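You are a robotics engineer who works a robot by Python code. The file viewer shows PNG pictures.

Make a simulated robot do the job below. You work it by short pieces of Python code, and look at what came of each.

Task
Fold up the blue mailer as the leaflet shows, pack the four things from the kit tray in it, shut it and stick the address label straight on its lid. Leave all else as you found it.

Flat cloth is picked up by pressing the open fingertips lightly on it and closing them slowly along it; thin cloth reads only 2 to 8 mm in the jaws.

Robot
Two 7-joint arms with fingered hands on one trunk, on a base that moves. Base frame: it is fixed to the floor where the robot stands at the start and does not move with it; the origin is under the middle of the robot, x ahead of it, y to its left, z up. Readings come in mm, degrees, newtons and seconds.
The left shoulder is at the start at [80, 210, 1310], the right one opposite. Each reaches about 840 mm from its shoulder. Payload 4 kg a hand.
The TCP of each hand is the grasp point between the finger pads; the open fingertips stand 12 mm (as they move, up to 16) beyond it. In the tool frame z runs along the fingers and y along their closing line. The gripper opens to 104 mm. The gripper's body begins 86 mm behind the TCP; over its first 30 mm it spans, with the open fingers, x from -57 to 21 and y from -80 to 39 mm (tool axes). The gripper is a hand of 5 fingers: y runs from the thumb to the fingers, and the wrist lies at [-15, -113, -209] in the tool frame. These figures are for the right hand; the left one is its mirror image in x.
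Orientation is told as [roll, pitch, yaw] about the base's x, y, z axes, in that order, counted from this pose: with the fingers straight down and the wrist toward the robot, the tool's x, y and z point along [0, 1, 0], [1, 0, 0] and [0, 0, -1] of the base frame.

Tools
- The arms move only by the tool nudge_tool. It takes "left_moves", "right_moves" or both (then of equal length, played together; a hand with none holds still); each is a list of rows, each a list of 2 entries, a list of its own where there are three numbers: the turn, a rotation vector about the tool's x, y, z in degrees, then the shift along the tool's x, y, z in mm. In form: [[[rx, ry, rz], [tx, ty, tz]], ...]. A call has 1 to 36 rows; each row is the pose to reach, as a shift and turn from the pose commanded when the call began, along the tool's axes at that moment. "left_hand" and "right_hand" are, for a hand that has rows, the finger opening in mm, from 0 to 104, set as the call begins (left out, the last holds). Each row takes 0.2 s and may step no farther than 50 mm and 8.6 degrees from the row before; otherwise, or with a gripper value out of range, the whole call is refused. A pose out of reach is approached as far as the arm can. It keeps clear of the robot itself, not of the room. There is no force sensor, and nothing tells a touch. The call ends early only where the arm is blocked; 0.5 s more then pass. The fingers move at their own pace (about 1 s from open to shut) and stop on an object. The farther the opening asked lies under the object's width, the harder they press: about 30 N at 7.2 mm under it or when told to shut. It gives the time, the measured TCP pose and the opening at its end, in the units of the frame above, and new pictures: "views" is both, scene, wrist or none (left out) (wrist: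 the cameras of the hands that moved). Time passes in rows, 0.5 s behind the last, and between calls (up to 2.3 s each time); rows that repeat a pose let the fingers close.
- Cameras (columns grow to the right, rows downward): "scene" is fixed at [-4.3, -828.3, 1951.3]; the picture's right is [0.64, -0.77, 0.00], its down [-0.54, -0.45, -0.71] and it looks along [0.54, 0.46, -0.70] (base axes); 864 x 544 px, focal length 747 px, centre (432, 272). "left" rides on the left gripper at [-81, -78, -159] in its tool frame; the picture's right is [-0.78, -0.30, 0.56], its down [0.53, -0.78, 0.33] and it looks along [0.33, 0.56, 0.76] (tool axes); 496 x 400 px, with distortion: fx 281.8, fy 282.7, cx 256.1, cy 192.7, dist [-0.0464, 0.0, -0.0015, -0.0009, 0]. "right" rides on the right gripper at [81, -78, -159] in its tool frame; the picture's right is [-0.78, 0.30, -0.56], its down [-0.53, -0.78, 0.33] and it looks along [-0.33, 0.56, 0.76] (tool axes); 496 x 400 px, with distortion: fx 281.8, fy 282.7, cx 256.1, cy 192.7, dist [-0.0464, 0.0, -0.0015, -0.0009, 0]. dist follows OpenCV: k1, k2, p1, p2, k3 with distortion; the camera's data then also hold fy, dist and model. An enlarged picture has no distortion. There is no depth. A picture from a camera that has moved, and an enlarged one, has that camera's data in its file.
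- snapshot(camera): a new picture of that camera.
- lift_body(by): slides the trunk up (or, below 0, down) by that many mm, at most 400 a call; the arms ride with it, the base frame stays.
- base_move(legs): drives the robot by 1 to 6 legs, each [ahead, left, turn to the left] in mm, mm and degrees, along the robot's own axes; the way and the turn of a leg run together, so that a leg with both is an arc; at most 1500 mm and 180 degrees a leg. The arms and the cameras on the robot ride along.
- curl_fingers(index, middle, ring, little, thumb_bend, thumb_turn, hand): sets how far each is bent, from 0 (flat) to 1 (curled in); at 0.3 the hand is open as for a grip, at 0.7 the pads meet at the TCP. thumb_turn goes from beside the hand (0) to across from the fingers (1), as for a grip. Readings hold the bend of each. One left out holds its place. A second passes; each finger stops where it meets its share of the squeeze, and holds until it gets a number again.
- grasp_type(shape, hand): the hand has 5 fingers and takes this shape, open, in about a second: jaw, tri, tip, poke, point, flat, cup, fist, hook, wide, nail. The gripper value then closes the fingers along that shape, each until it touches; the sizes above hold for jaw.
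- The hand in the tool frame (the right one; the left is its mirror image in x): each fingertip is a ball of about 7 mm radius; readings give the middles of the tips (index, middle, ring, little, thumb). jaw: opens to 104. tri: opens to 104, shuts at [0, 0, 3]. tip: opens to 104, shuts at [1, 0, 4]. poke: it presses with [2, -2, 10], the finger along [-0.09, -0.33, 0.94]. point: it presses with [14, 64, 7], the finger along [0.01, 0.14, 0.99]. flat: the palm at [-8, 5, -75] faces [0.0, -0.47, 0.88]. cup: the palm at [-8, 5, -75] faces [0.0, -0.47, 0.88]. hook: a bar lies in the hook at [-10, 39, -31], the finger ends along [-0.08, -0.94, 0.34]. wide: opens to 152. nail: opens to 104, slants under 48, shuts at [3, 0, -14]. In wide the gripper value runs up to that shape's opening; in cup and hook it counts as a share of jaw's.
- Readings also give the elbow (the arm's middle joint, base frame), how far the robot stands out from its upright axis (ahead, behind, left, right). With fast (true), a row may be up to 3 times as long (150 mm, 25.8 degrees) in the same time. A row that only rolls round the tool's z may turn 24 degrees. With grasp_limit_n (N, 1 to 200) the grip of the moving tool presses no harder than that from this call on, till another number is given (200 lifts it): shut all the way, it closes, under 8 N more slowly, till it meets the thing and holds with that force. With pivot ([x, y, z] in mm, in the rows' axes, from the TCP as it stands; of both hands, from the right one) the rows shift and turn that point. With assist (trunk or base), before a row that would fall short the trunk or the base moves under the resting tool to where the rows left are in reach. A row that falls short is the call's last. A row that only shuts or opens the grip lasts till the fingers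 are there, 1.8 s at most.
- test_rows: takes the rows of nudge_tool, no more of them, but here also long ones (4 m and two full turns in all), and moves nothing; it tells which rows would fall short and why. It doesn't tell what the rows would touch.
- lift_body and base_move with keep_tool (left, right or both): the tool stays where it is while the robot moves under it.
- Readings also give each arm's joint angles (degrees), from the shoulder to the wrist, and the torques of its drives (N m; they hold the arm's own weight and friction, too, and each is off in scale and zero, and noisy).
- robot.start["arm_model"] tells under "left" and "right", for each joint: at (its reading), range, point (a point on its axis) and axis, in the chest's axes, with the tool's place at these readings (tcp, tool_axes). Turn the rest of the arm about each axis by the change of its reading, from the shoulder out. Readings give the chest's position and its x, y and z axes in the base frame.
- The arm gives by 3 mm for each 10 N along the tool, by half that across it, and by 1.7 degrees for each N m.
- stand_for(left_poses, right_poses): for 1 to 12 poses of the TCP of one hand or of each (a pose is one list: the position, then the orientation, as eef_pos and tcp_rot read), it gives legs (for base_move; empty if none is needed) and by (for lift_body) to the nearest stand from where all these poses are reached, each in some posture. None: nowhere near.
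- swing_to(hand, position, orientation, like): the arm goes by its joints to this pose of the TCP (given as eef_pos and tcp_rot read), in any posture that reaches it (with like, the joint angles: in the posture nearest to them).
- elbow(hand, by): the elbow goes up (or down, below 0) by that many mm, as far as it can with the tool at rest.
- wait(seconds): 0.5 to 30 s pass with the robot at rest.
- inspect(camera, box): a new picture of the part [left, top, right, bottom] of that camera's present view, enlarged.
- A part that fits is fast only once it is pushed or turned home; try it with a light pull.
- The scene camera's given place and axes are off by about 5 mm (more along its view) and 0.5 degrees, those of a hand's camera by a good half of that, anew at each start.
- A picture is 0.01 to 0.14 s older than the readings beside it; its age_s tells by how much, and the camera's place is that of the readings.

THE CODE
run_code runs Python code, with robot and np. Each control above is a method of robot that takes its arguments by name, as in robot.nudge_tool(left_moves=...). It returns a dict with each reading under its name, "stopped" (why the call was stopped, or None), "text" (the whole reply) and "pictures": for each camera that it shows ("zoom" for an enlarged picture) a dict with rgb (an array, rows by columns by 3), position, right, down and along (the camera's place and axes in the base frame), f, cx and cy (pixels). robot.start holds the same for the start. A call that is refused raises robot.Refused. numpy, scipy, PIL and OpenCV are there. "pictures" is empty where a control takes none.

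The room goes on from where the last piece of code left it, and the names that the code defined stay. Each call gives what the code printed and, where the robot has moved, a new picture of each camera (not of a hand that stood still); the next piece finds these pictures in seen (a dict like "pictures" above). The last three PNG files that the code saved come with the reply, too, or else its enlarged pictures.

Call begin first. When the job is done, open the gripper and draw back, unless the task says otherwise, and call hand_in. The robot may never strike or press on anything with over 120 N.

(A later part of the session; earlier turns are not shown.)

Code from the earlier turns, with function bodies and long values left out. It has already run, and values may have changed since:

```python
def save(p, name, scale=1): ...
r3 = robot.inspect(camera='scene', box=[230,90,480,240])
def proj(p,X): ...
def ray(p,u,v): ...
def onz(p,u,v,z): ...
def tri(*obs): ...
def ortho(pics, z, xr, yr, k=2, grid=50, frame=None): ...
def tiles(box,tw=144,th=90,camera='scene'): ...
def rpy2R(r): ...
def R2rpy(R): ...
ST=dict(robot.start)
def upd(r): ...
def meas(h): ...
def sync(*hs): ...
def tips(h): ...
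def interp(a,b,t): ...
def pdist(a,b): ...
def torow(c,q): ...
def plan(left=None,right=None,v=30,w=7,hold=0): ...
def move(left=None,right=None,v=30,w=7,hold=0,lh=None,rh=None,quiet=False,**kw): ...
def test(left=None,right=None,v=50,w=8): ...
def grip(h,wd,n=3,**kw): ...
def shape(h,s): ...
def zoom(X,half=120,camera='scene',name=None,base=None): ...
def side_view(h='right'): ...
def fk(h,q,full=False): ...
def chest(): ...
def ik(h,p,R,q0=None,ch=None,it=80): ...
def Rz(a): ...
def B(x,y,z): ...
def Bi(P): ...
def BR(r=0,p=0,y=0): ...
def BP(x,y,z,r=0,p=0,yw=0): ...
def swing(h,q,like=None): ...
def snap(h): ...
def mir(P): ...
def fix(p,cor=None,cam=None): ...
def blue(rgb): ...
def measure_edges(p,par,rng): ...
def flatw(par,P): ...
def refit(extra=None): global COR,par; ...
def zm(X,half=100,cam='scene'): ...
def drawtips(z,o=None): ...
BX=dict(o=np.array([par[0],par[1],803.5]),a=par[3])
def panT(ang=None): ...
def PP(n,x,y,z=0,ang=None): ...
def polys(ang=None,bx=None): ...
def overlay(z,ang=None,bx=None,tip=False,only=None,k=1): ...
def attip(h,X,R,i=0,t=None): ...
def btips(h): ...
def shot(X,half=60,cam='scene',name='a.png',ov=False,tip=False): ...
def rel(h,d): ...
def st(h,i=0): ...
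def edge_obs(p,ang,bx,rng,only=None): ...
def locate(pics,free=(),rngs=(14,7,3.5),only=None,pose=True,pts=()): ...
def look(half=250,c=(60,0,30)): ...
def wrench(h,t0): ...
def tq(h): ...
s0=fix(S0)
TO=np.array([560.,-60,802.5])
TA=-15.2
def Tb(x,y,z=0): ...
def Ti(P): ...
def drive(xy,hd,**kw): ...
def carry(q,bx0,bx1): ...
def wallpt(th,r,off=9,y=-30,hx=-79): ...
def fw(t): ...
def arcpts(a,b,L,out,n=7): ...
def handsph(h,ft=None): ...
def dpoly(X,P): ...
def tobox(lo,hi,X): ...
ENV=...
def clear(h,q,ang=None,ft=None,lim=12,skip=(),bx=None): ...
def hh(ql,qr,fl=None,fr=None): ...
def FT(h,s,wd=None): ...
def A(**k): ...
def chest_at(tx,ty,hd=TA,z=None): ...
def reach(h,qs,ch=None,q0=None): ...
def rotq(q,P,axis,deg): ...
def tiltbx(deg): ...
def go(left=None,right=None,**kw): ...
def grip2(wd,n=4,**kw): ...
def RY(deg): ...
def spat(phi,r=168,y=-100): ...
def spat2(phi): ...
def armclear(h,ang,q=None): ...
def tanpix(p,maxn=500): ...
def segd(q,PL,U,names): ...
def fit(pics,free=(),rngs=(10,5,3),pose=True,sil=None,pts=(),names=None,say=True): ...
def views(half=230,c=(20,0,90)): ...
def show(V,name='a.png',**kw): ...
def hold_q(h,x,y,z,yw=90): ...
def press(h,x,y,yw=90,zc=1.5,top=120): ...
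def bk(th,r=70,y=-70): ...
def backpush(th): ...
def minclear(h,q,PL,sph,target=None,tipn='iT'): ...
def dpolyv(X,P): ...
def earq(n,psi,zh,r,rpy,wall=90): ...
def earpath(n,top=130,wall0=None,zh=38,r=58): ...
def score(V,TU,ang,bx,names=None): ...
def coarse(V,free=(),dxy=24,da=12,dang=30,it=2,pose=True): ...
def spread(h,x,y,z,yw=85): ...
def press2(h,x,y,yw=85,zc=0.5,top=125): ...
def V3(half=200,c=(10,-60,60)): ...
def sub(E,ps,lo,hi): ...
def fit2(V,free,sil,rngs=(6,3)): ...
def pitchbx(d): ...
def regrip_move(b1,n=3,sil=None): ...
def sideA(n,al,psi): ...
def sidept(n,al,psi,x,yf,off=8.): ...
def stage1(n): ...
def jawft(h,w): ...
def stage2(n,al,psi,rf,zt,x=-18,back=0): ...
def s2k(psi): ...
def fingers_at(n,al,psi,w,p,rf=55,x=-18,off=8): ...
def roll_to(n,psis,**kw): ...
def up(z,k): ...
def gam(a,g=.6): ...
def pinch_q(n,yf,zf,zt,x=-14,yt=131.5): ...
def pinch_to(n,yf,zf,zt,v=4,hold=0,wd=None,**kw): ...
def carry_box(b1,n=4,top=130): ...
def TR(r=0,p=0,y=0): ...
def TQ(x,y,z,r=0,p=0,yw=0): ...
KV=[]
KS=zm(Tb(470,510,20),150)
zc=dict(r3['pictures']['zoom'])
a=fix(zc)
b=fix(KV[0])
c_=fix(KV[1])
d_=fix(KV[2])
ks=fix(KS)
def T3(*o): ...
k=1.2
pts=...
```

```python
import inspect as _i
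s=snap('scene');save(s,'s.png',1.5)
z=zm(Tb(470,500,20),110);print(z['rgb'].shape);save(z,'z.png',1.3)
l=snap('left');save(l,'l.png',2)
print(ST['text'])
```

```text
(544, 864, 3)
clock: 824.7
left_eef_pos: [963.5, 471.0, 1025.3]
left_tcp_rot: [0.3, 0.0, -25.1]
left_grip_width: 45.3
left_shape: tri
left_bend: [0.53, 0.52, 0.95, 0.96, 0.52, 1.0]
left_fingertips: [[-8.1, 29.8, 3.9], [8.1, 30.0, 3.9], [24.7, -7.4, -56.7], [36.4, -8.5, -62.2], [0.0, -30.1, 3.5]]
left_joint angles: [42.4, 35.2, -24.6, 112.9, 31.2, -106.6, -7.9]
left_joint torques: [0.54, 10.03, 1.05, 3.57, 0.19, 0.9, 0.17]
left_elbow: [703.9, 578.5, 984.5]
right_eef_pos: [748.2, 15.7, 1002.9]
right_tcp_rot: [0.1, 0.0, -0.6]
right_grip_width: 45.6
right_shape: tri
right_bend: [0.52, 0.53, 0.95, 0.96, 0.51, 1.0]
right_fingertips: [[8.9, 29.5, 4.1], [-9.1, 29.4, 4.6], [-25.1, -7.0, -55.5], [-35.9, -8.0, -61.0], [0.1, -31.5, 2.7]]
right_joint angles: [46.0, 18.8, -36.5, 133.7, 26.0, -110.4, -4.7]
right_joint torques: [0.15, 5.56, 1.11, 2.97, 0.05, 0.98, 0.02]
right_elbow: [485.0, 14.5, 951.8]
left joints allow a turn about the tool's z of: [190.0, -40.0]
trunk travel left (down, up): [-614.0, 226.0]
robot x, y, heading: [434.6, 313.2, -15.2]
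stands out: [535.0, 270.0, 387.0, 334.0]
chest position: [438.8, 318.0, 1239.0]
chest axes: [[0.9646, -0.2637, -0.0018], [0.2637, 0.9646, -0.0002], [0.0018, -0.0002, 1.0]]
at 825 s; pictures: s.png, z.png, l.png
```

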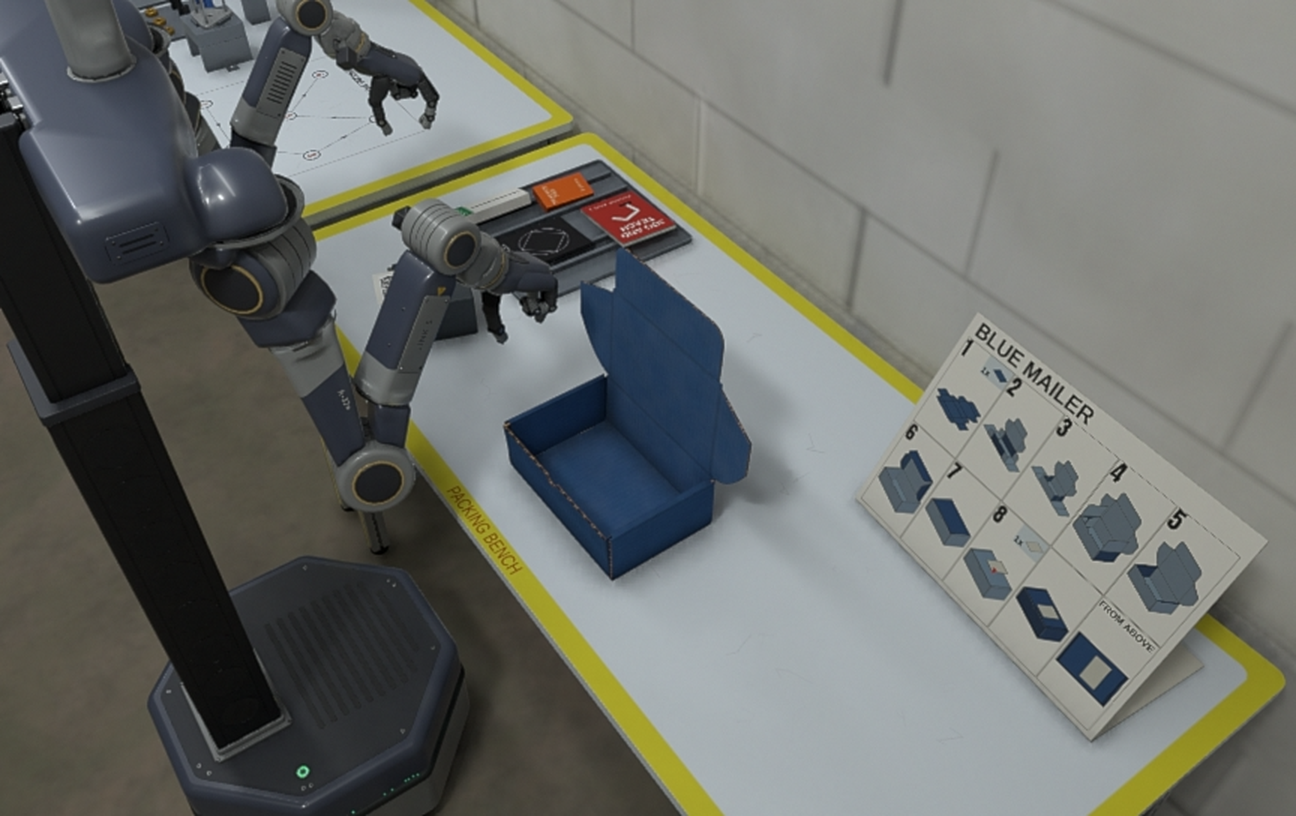

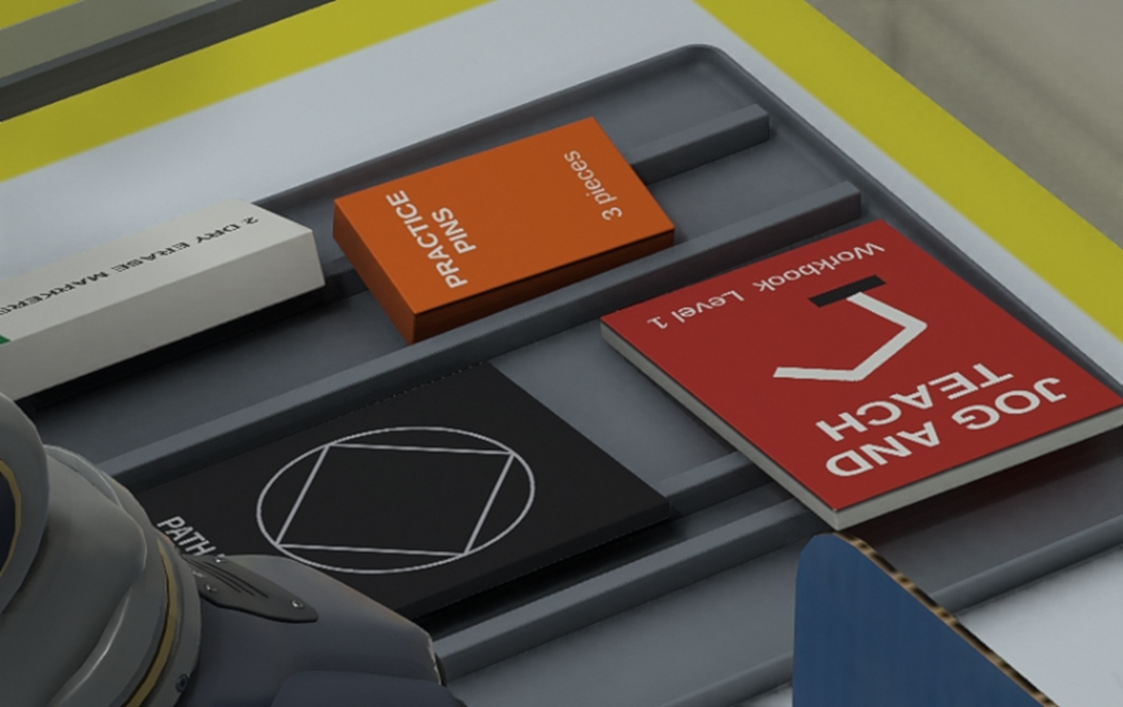

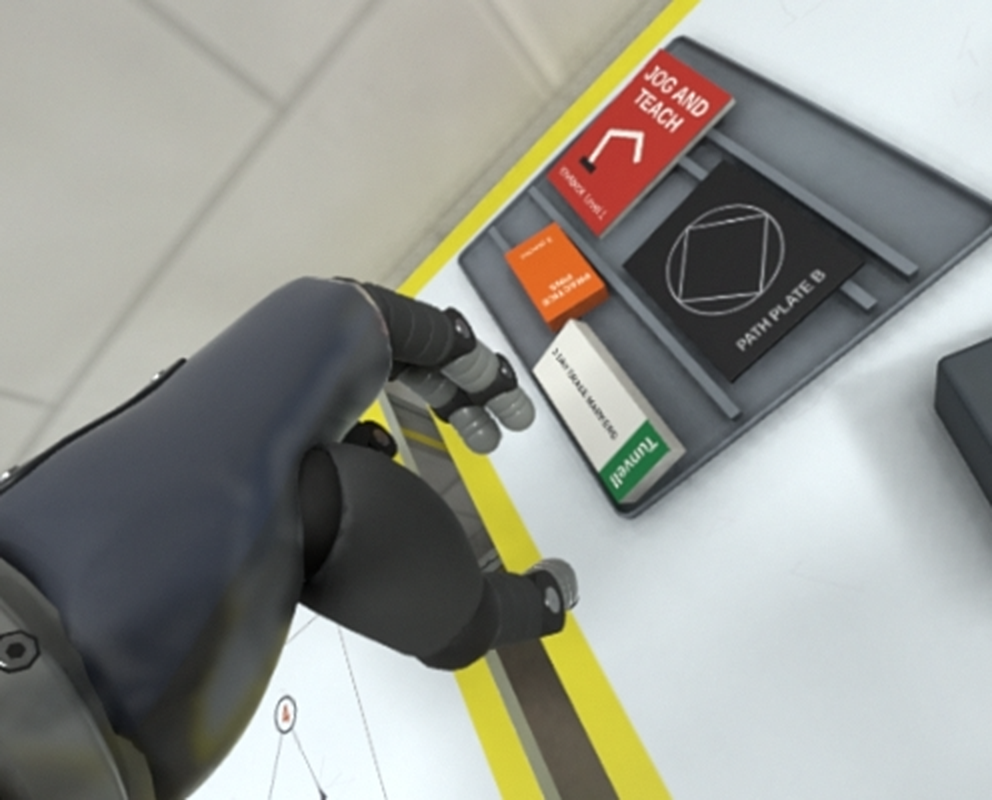

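```python
def vz(h,X,half):
    z=zm(X,half,h);return z
KV2=[]
for q in [TQ(330,600,150,0,0,-10),TQ(380,440,150,0,0,20),TQ(330,470,150,0,0,-20)]:
    print(reach('left',q))
go(left=TQ(330,600,150,0,0,-10),v=40)
KV2.append([snap('left'),vz('left',Tb(540,480,20),100),vz('left',Tb(400,540,20),110)])
save(KV2[-1][0],'a.png',2);save(KV2[-1][1],'b.png',2);save(KV2[-1][2],'c.png',2)
print(KV2[-1][1]['rgb'].shape)
```

```text
[(0.0, 26, 94)]
[(0.0, 25, 80)]
[(0.0, 27, 95)]
left at [1035.4  434.5  954.7] err [-0.4  2.   2.2] rot err 0.3 grip 45.3 q [ 36.  34. -28.  95.  25. -88.  -9.]
(394, 496, 3)
at 826 s; pictures: scene, left, a.png, b.png, c.png
```

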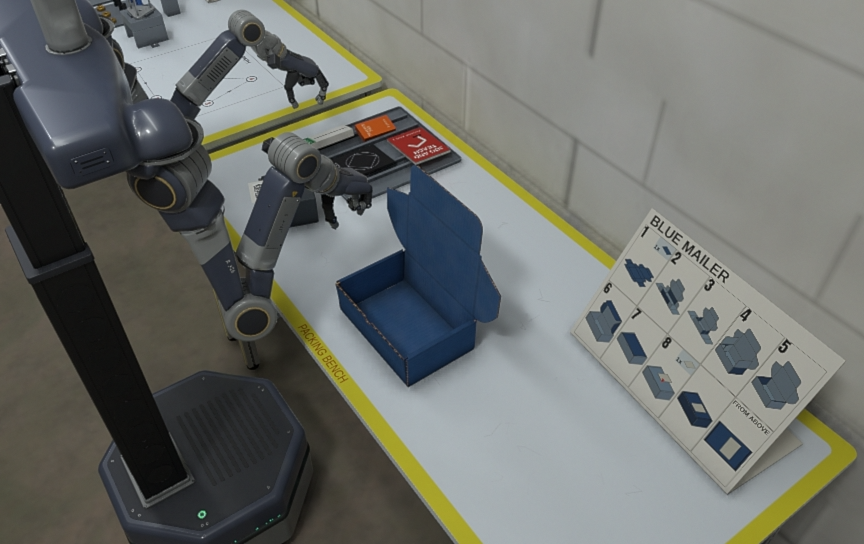

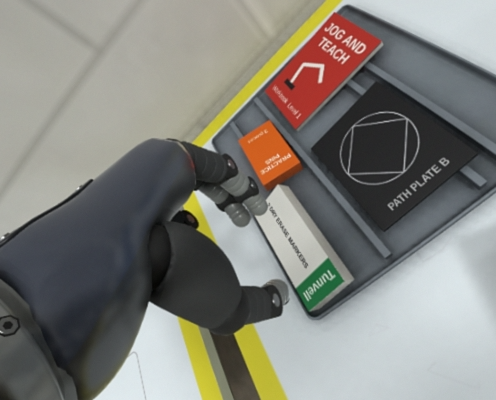

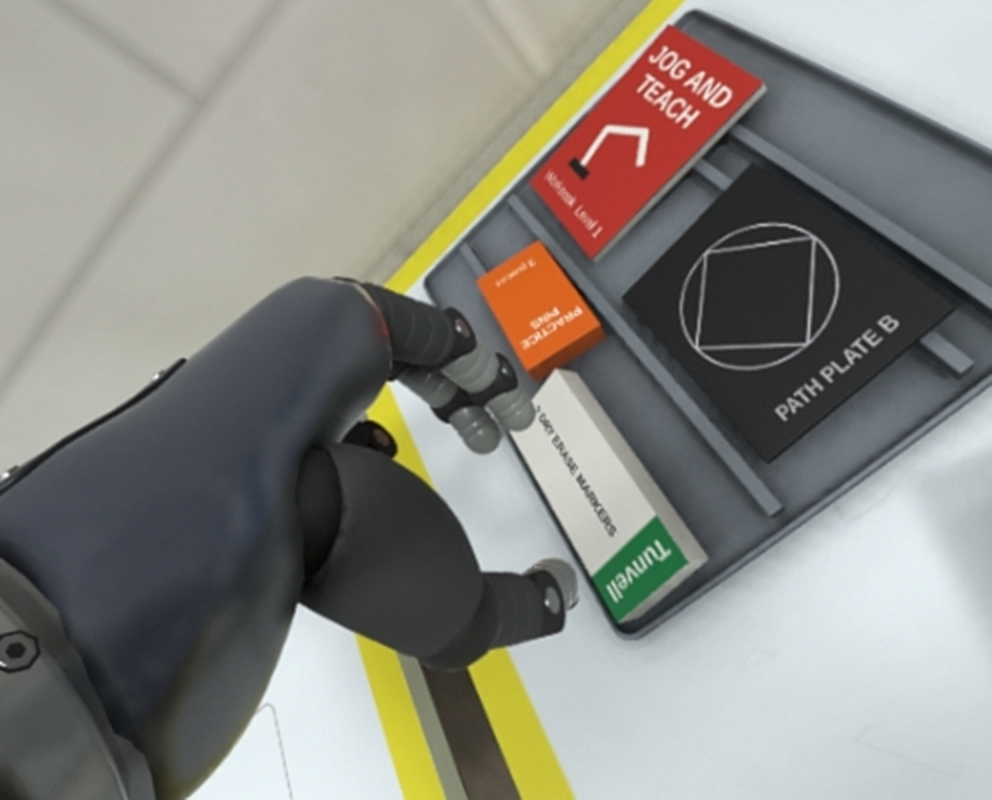

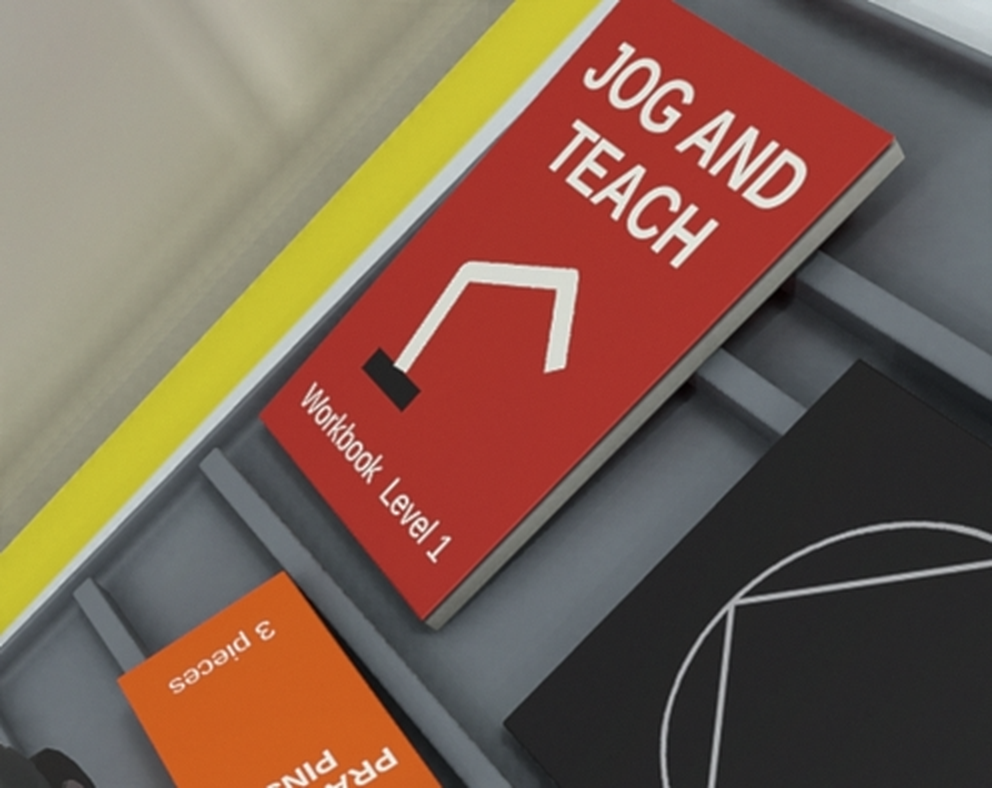

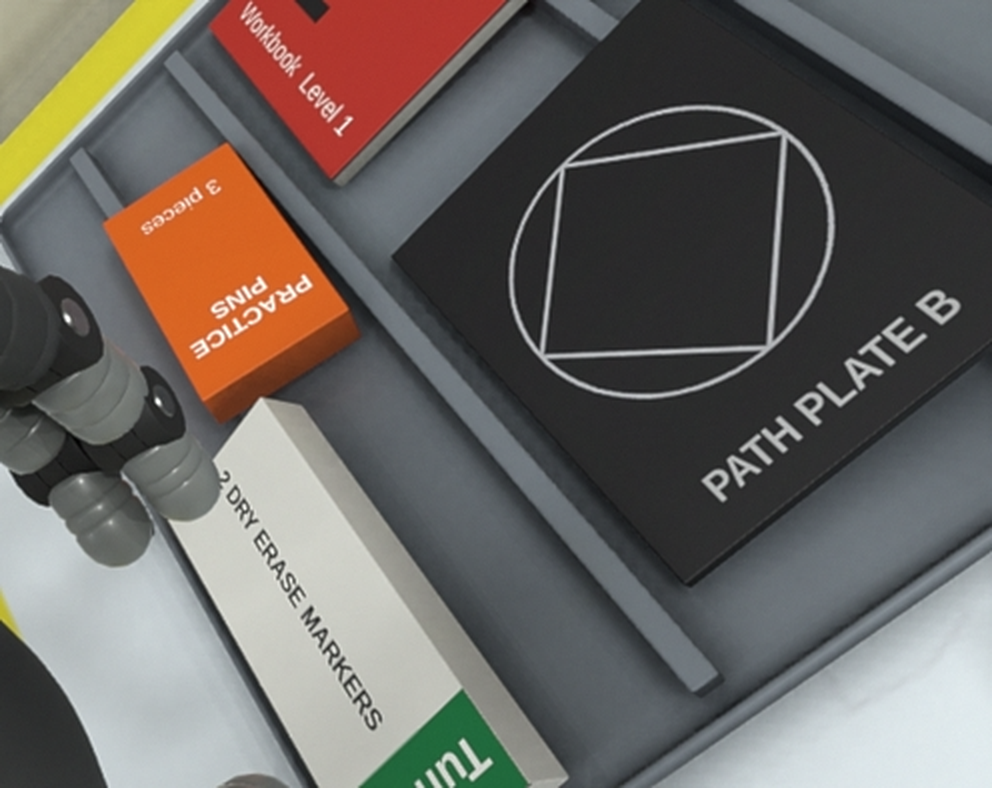

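```python
go(left=TQ(400,440,150,0,0,35),v=40)
KV2.append([snap('left'),vz('left',Tb(550,480,20),110),vz('left',Tb(440,580,20),110)])
save(KV2[-1][0],'a.png',2);save(KV2[-1][1],'b.png',2);save(KV2[-1][2],'c.png',2)
```

```text
left at [1061.3  260.8  951.8] err [-0.1  1.1 -0.7] rot err 0.2 grip 45.3 q [ -1.  49. -32.  71.  -9. -96.  60.]
at 828 s; pictures: scene, left, a.png, b.png, c.png
```

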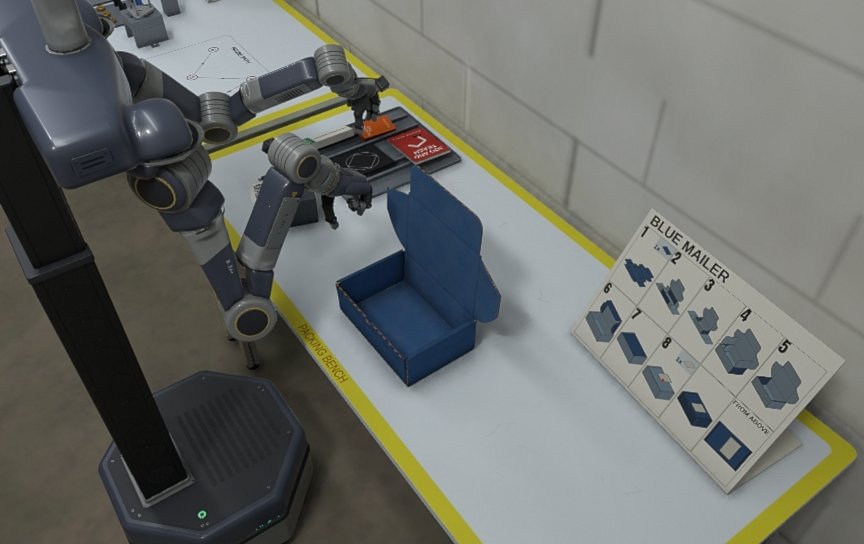

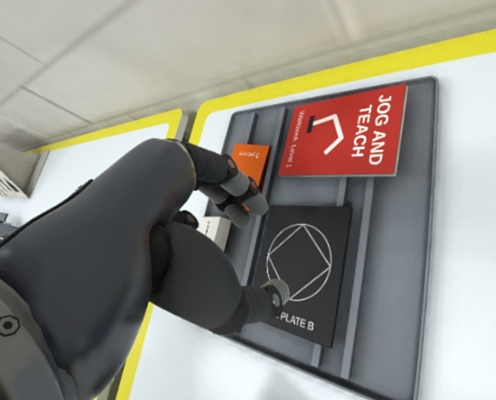

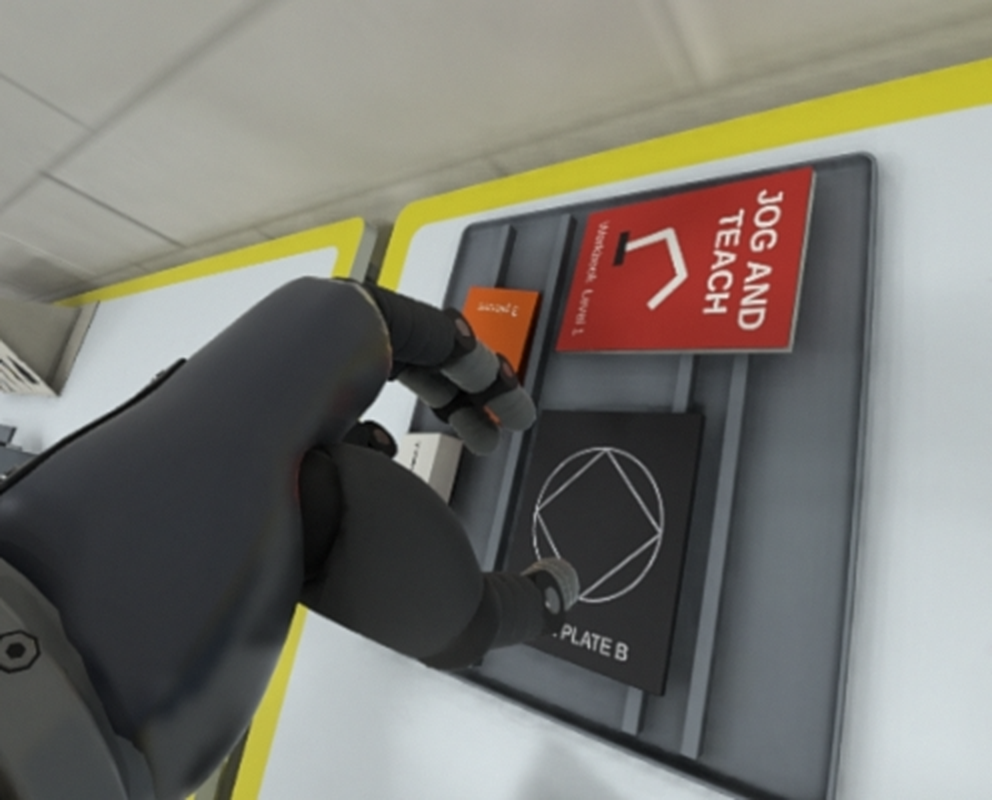

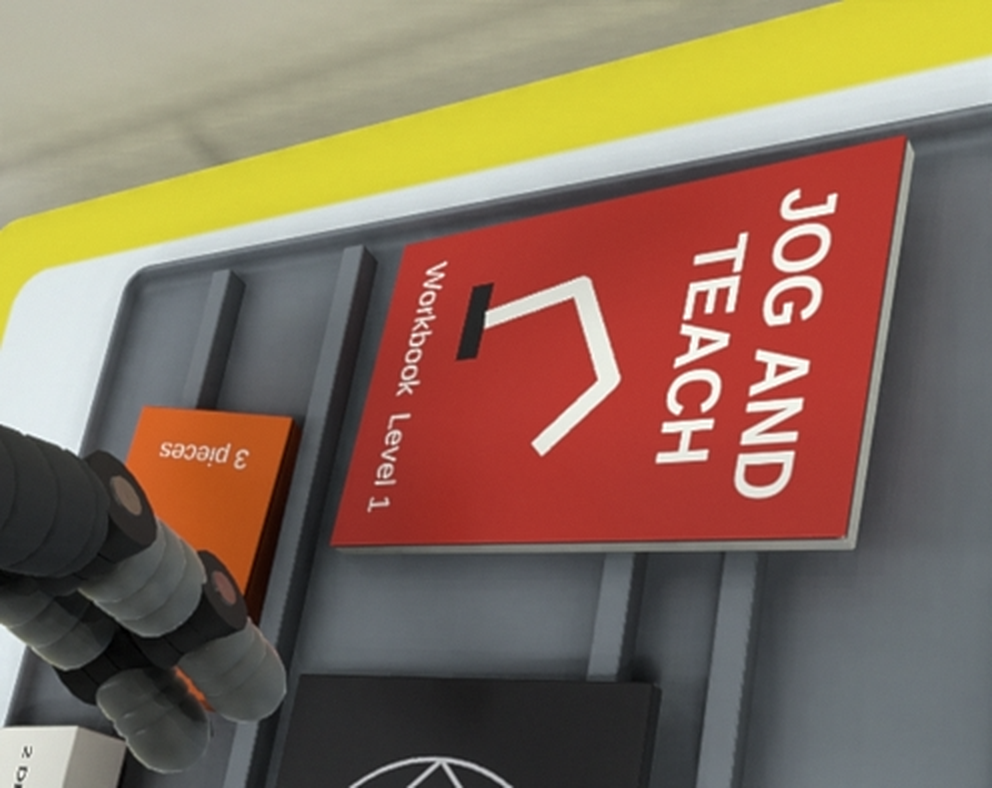

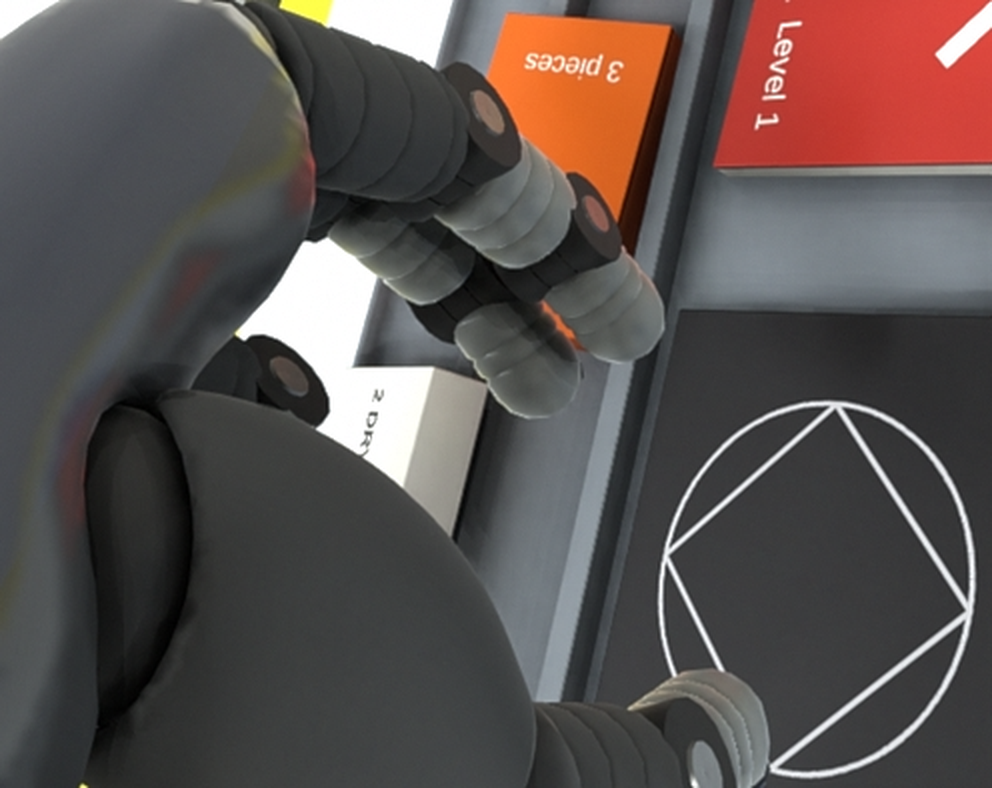

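```python
print(reach('left',TQ(480,690,150,0,0,-25)))
go(left=[TQ(400,560,170,0,0,0),TQ(480,690,150,0,0,-25)],v=40)
KV2.append([snap('left'),vz('left',Tb(550,480,20),110),vz('left',Tb(430,540,20),120)])
save(KV2[-1][0],'a.png',2);save(KV2[-1][1],'b.png',2);save(KV2[-1][2],'c.png',2)
```

```text
[(0.0, 29, 31)]
left at [1205.1  480.8  951.3] err [ 1.   0.8 -1.2] rot err 0.2 grip 45.3 q [ 28.  67. -21.  33.  44. -70. -44.]
at 831 s; pictures: scene, left, a.png, b.png, c.png
```

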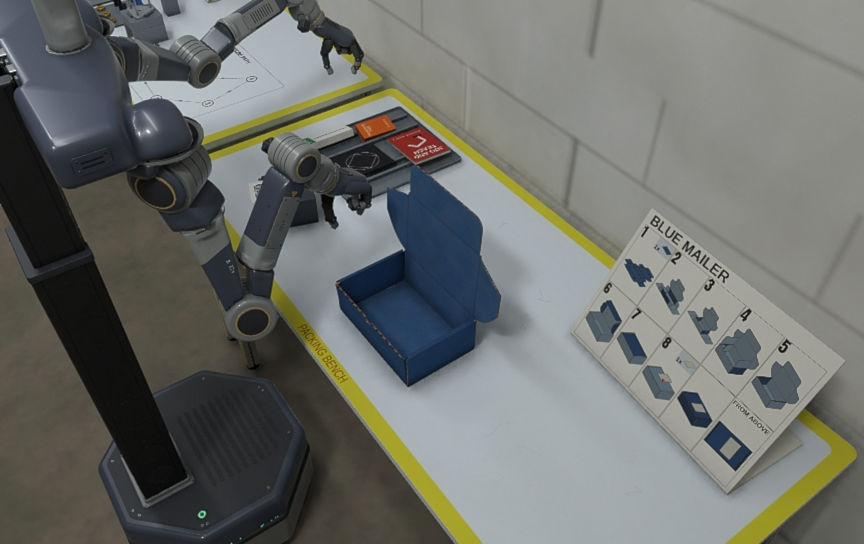

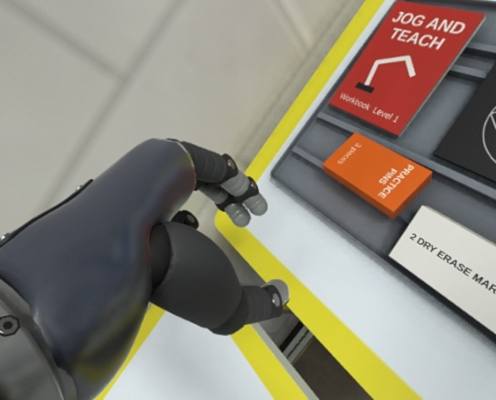

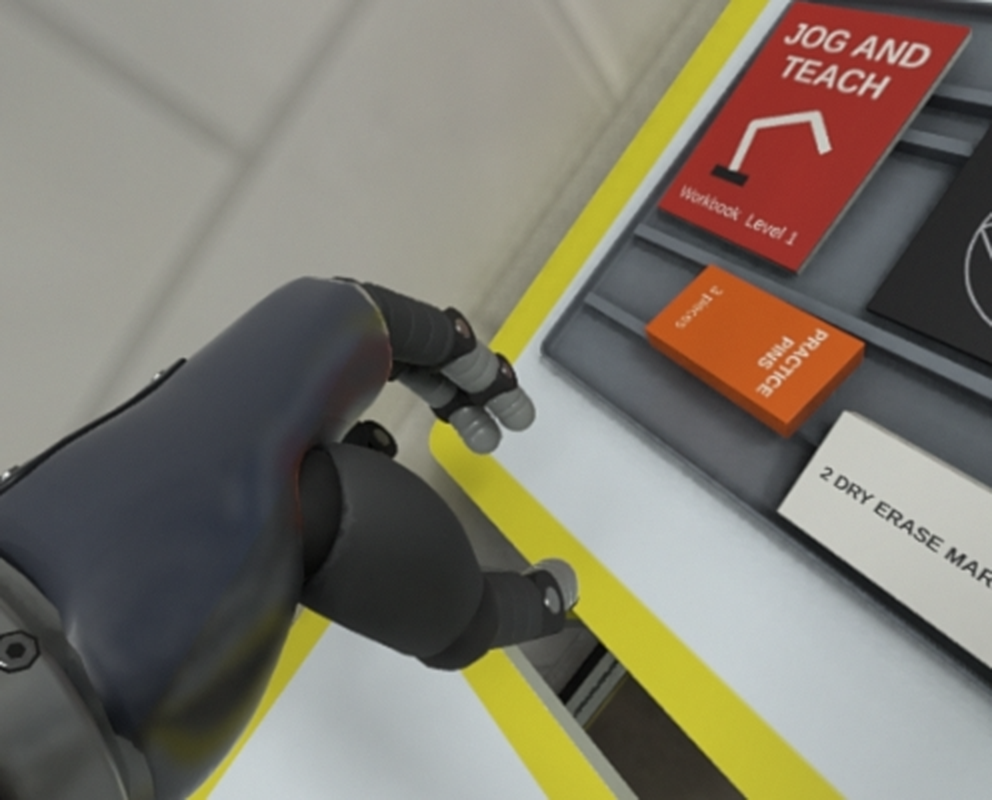

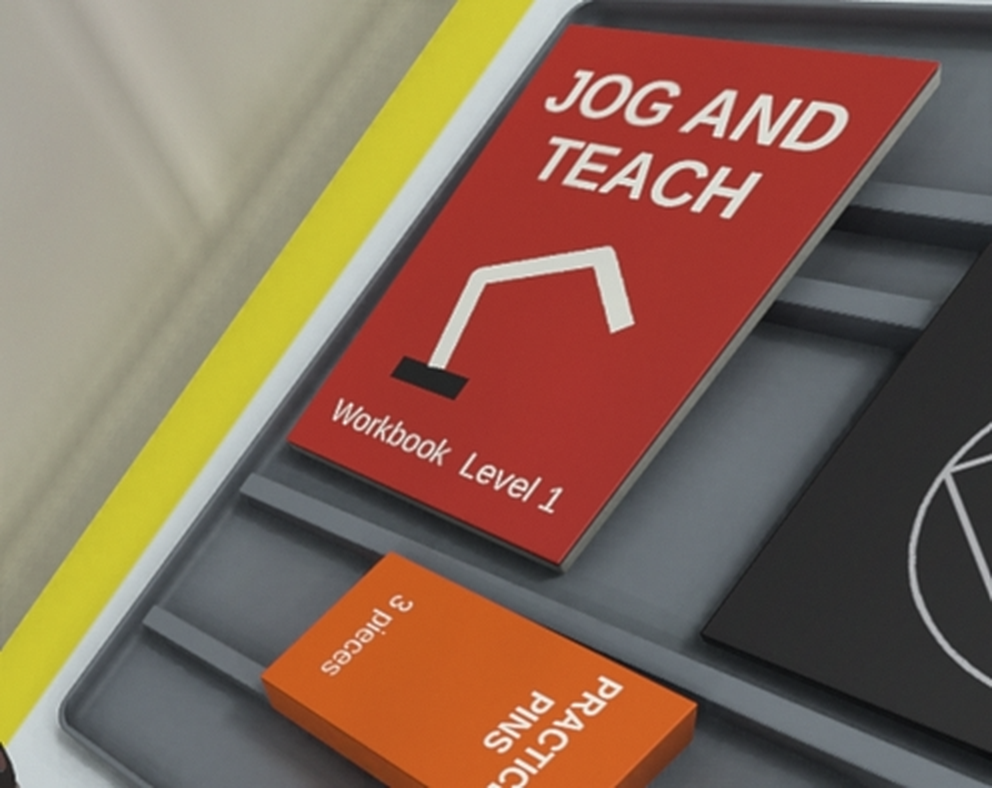

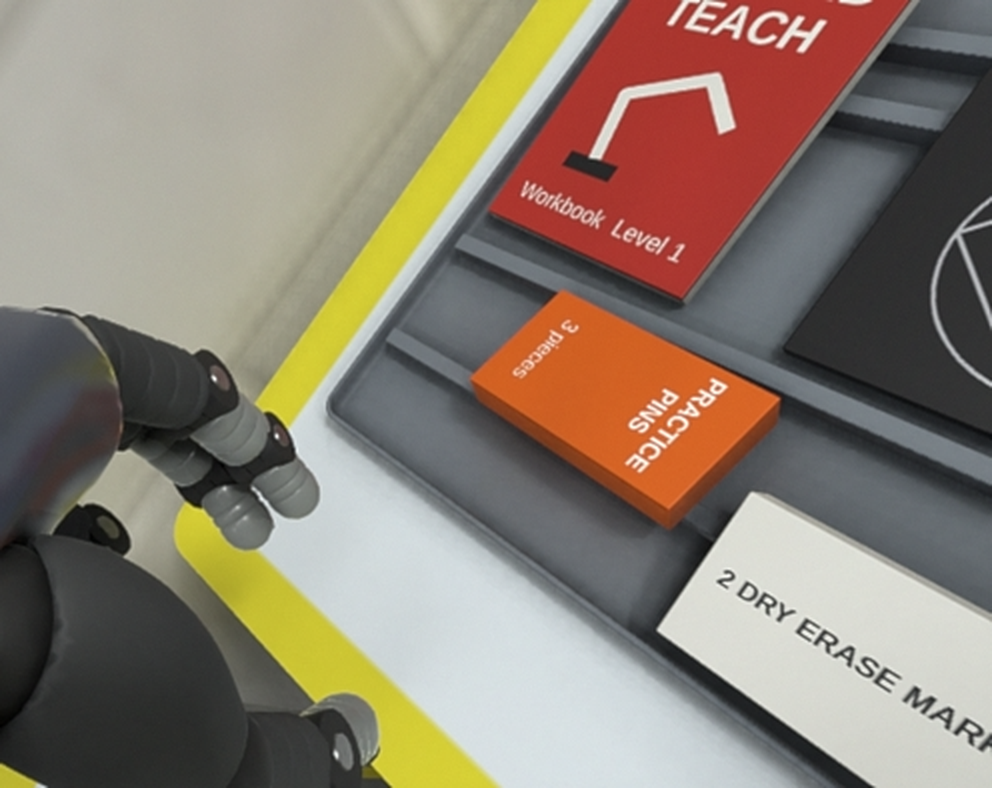

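```python
def T3(*obs):
    X,e=tri(*[(fix(KV2[i][j]),(u-.5)/2,(v-.5)/2) for i,j,u,v in obs]);return np.round(Ti(X),1),e
C={}
C['book NR']=T3((0,1,892,138),(1,1,848,538),(2,1,936,62))
C['book NL']=T3((0,1,424,621),(1,1,331,544),(2,1,559,564))
C['book FL']=T3((0,1,260,414),(1,1,405,246),(2,1,288,440))
C['book FR']=T3((0,0,668,25),(1,1,906,136),(2,1,569,25))
C['book NRb']=T3((0,1,904,156),(1,1,855,550),(2,1,942,80))
C['plate FR']=T3((0,1,858,360),(1,1,653,684))
C['plate FL']=T3((0,1,504,722),(1,1,300,674),(2,1,702,634))
C['plate NR']=T3((0,0,955,305),(1,0,660,693))
C['pins FR']=T3((0,1,284,572),(1,1,292,417),(2,1,392,552))
C['pins FL']=T3((0,1,118,680),(1,1,143,406),(2,1,262,676))
C['pins NR']=T3((0,2,350,310),(2,1,696,704))
C['pins NL']=T3((0,2,204,397),(2,2,668,508))
C['pins NLb']=T3((0,2,219,423),(2,2,668,529))
C['mark FR']=T3((0,2,263,397),(1,1,77,726),(2,2,751,492))
C['mark FRb']=T3((0,2,302,405),(1,1,126,741),(2,2,769,496))
C['rail2 L']=T3((0,1,200,460),(1,1,346,247),(2,1,240,491))
C['rail2 R']=T3((0,1,214,449),(1,1,363,246),(2,1,252,473))
C['rail1 L']=T3((0,1,75,594),(1,1,216,270),(2,1,144,623))
C['rail1 R']=T3((0,1,88,578),(1,1,231,270),(2,1,157,606))
for k_,v_ in C.items(): print(k_,v_)
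im=[ortho(fix(KV2[i][0]),802.5+14,(270,670),(300,700),k=1.6,frame=(TO[:2],TA)) for i in range(3)]
save(np.hstack(im[:2]),'a.png');save(im[2],'b.png')
```

```text
book NR (array([503.4, 385.2,  28. ]), [0.3, 1.1, 0.9])
book NL (array([511.8, 530.9,  10.8]), [0.5, 0.3, 0.3])
book FL (array([614.9, 524.6,  12.2]), [0.4, 0.1, 0.4])
book FR (array([606.9, 379.4,  28.7]), [0.3, 0.5, 0.3])
book NRb (array([502.2, 384.5,  22.3]), [0.1, 0.5, 0.4])
plate FR (array([468.6, 425.8,  21.8]), [0.1, 0.1])
plate FL (array([470.7, 533.7,   9.4]), [0.2, 0.2, 0.1])
plate NR (array([330.9, 428.1,  21.3]), [0.8, 0.8])
pins FR (array([551.9, 549. ,  19.8]), [0.3, 0.2, 0.2])
pins FL (array([554.9, 601.7,  32.1]), [0.3, 0.1, 0.2])
pins NR (array([458.7, 554.3,  19.4]), [0.4, 0.4])
pins NL (array([462.3, 606.8,  32.3]), [0.1, 0.1])
pins NLb (array([462.3, 611.2,  17. ]), [0.3, 0.3])
mark FR (array([443.5, 590.4,  37.3]), [0.5, 0.3, 0.4])
mark FRb (array([443.2, 585.1,  20.2]), [0.3, 0.6, 0.3])
rail2 L (array([618.3, 546.9,  13.2]), [0.9, 0.1, 0.7])
rail2 R (array([617.7, 540.6,  13.2]), [0.4, 0.5, 0.3])
rail1 L (array([619.5, 602.2,  12. ]), [0.1, 0.5, 0.4])
rail1 R (array([618.4, 595.2,  12.8]), [0.6, 0.3, 0.3])
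at 831 s; pictures: a.png, b.png
```

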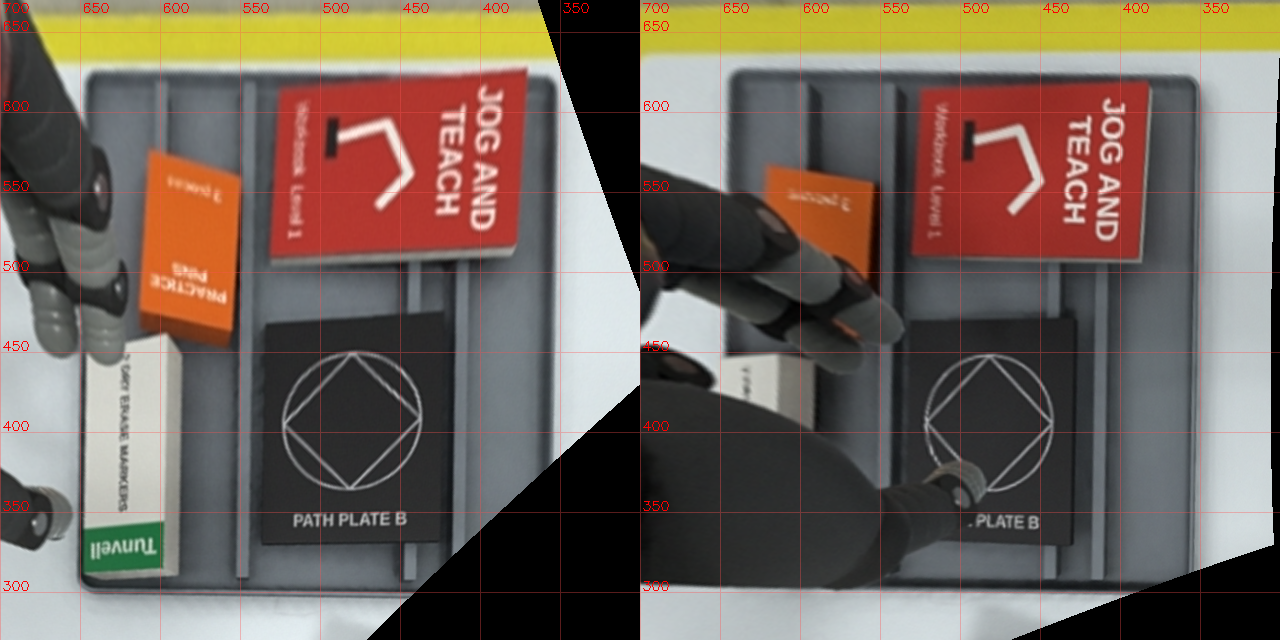

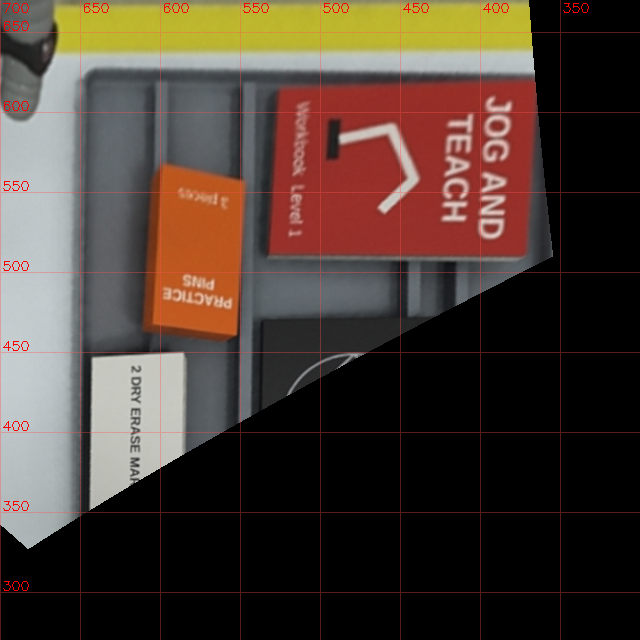

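```python
go(left=TQ(400,560,170,0,0,0),right=TQ(115,0,250,0,0,0),v=40)
shape('left','wide')
WF={}
for wd in(152,138,120,104,93,80):
    grip('left',wd,4);WF[wd]=np.array(ST['left_fingertips']);print(wd,ST['left_grip_width'],WF[wd].tolist(),ST['left_bend'])
ims=[]
for zz in(4,10,16):
    ims.append(np.vstack([ortho(fix(KV2[i][1]),802.5+zz,(595,645),(520,660),k=3.2,grid=10,frame=(TO[:2],TA)) for i in range(3)]))
save(np.hstack(ims),'a.png')
```

```text
left at [1089.3  374.4  974.4] err [-3.5 -1.1  1.9] rot err 0.4 grip 45.3 q [ 24.  45. -31.  83.  18. -84.  10.]
right at [ 669.2  -91.1 1052.1] err [-1.8 -0.9 -0.4] rot err 0.2 grip 45.6 q [  82.   37.  -40.  135.   53. -115.    3.]
152 151.5 [[-5.6, 82.9, -13.3], [10.6, 83.5, -13.6], [28.4, 84.1, -16.9], [45.6, 78.5, -38.0], [-0.2, -84.0, -15.4]] [0.14, 0.16, 0.13, 0.0, 0.0, 1.0]
138 138.5 [[-5.8, 74.4, -7.8], [10.8, 75.4, -6.7], [27.7, 77.2, -10.2], [44.3, 72.0, -31.0], [0.7, -75.5, -8.4]] [0.2, 0.2, 0.18, 0.09, 0.0, 1.0]
120 121.2 [[-6.1, 67.7, -1.7], [11.9, 67.2, 0.2], [27.9, 67.0, -5.4], [42.7, 65.2, -25.1], [-0.4, -66.9, -3.2]] [0.26, 0.26, 0.25, 0.2, 0.01, 0.98]
104 99.9 [[-6.0, 59.4, 3.3], [10.5, 59.1, 2.9], [27.1, 60.0, 0.1], [42.0, 55.3, -18.8], [0.5, -59.9, 2.0]] [0.3, 0.3, 0.3, 0.32, 0.18, 0.98]
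93 93.9 [[-5.9, 52.5, 4.3], [11.6, 54.0, 3.5], [26.9, 54.9, 0.3], [43.6, 53.1, -17.5], [-0.9, -54.2, 3.3]] [0.35, 0.34, 0.34, 0.35, 0.0, 1.0]
80 79.9 [[-6.2, 46.6, 3.9], [11.3, 47.7, 2.8], [26.6, 48.2, -0.1], [42.8, 48.5, -15.4], [-0.6, -47.8, 3.2]] [0.39, 0.39, 0.39, 0.39, 0.4, 0.99]
at 842 s; pictures: scene, right, left, a.png
```

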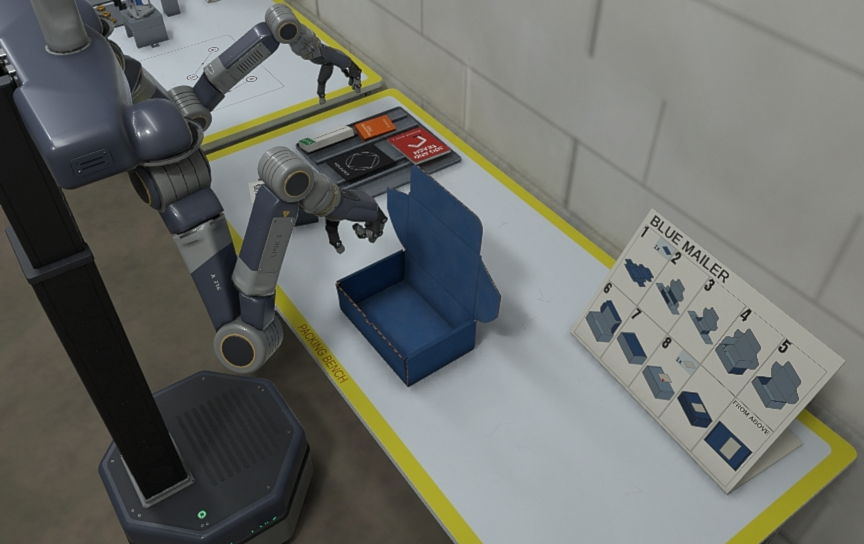

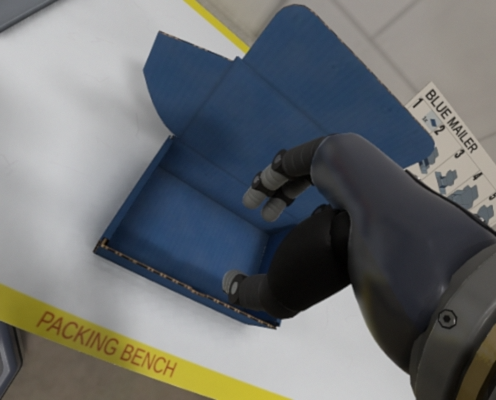

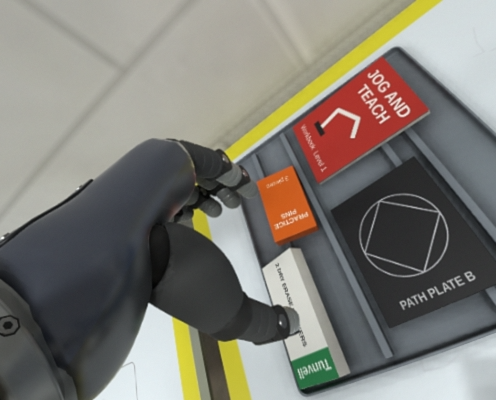

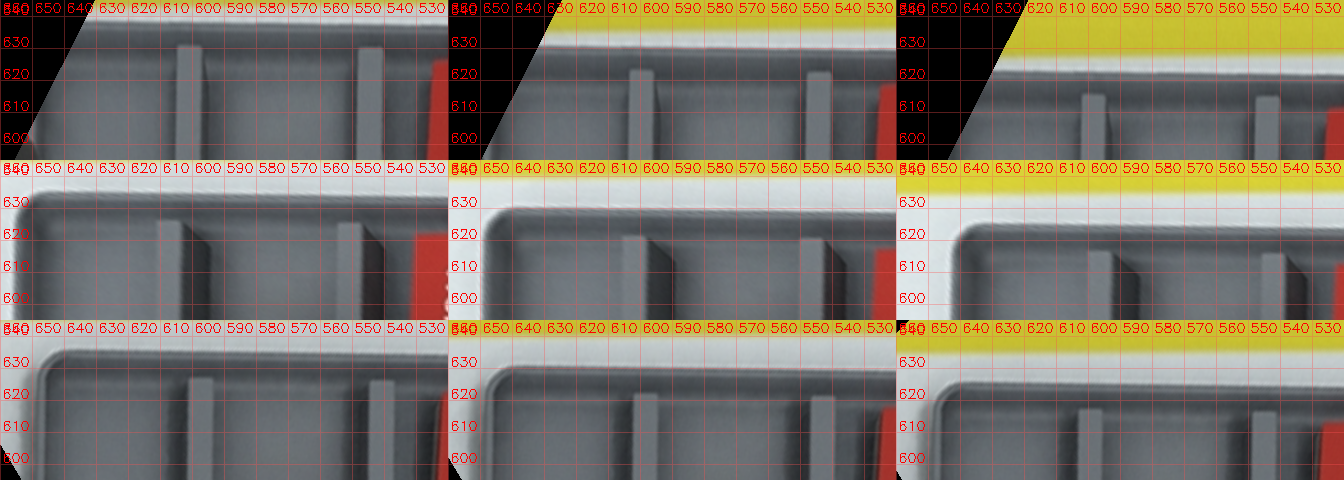

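```python
print(ST['chest position'],ST['left_elbow'],ST['right_elbow'],Ti(ST['right_elbow']))
qb=TQ(559,460,16,0,0,-3.2)
for tx in(-219,-190,-160):
    for z in(1239,1160,1100):
        print(tx,z,reach('left',[qb,TQ(540,460,130,0,0,-3)],chest_at(tx+3,290,z=z)))
for ty in(100,0,-100,-200):
    for z in(1239,1160):
        print(ty,z,reach('left',[BP(0,0,130,0,0,0),BP(0,0,10,0,0,0)],chest_at(-216,ty,z=z)),reach('left',[BP(0,0,130,0,0,-90),BP(0,0,10,0,0,-90)],chest_at(-216,ty,z=z)))
print(ENV)
print(robot.stand_for(left_poses=[[*map(float,qb[0]),*map(float,R2rpy(qb[1]))]])['text'])
```

```text
[439.2, 315.2, 1238.8] [763.4, 539.4, 1013.8] [424.3, -71.5, 991.6] [-127.9  -46.7  189.1]
-219 1239 [(47.4, 1, 3), (0.0, 24, 26)]
-219 1160 [(18.9, 1, 3), (0.0, 29, 31)]
-219 1100 [(0.0, 12, 14), (0.0, 28, 30)]
-190 1239 [(0.0, 6, 8), (0.0, 39, 41)]
-190 1160 [(0.0, 26, 28), (0.0, 41, 45)]
-190 1100 [(0.0, 32, 34), (0.0, 35, 44)]
-160 1239 [(0.0, 28, 30), (0.0, 46, 53)]
-160 1160 [(0.0, 41, 43), (0.0, 35, 57)]
-160 1100 [(0.0, 46, 48), (0.0, 29, 56)]
100 1239 [(0.0, 17, 86), (0.0, 35, 74)] [(0.0, 36, 82), (0.0, 52, 70)]
100 1160 [(0.0, 19, 89), (0.0, 27, 83)] [(0.0, 36, 84), (0.0, 49, 79)]
0 1239 [(0.0, 16, 105), (0.0, 37, 92)] [(0.0, 33, 93), (0.0, 47, 81)]
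0 1160 [(0.0, 19, 108), (0.0, 26, 101)] [(0.0, 37, 96), (0.0, 47, 90)]
-100 1239 [(0.0, 18, 118), (0.0, 41, 105)] [(0.0, 35, 99), (0.0, 44, 87)]
-100 1160 [(0.0, 21, 122), (0.0, 28, 115)] [(0.0, 38, 102), (0.0, 44, 96)]
-200 1239 [(0.0, 21, 125), (0.0, 35, 111)] [(0.0, 35, 98), (0.0, 41, 86)]
-200 1160 [(0.0, 15, 129), (0.0, 25, 121)] [(0.0, 34, 101), (0.0, 40, 95)]
{'table': ([6, -740, -30], [681, 750, 0]), 'disp': ([100, 350, 0], [250, 510, 100]), 'tray': ([298, 350, 0], [640, 660, 45]), 'leaf': ([430, -680, 0], [680, -235, 270])}
legs: [[150.0, -75.0, 0.0]]
by: 0.0
at 842 s; pictures: scene
```

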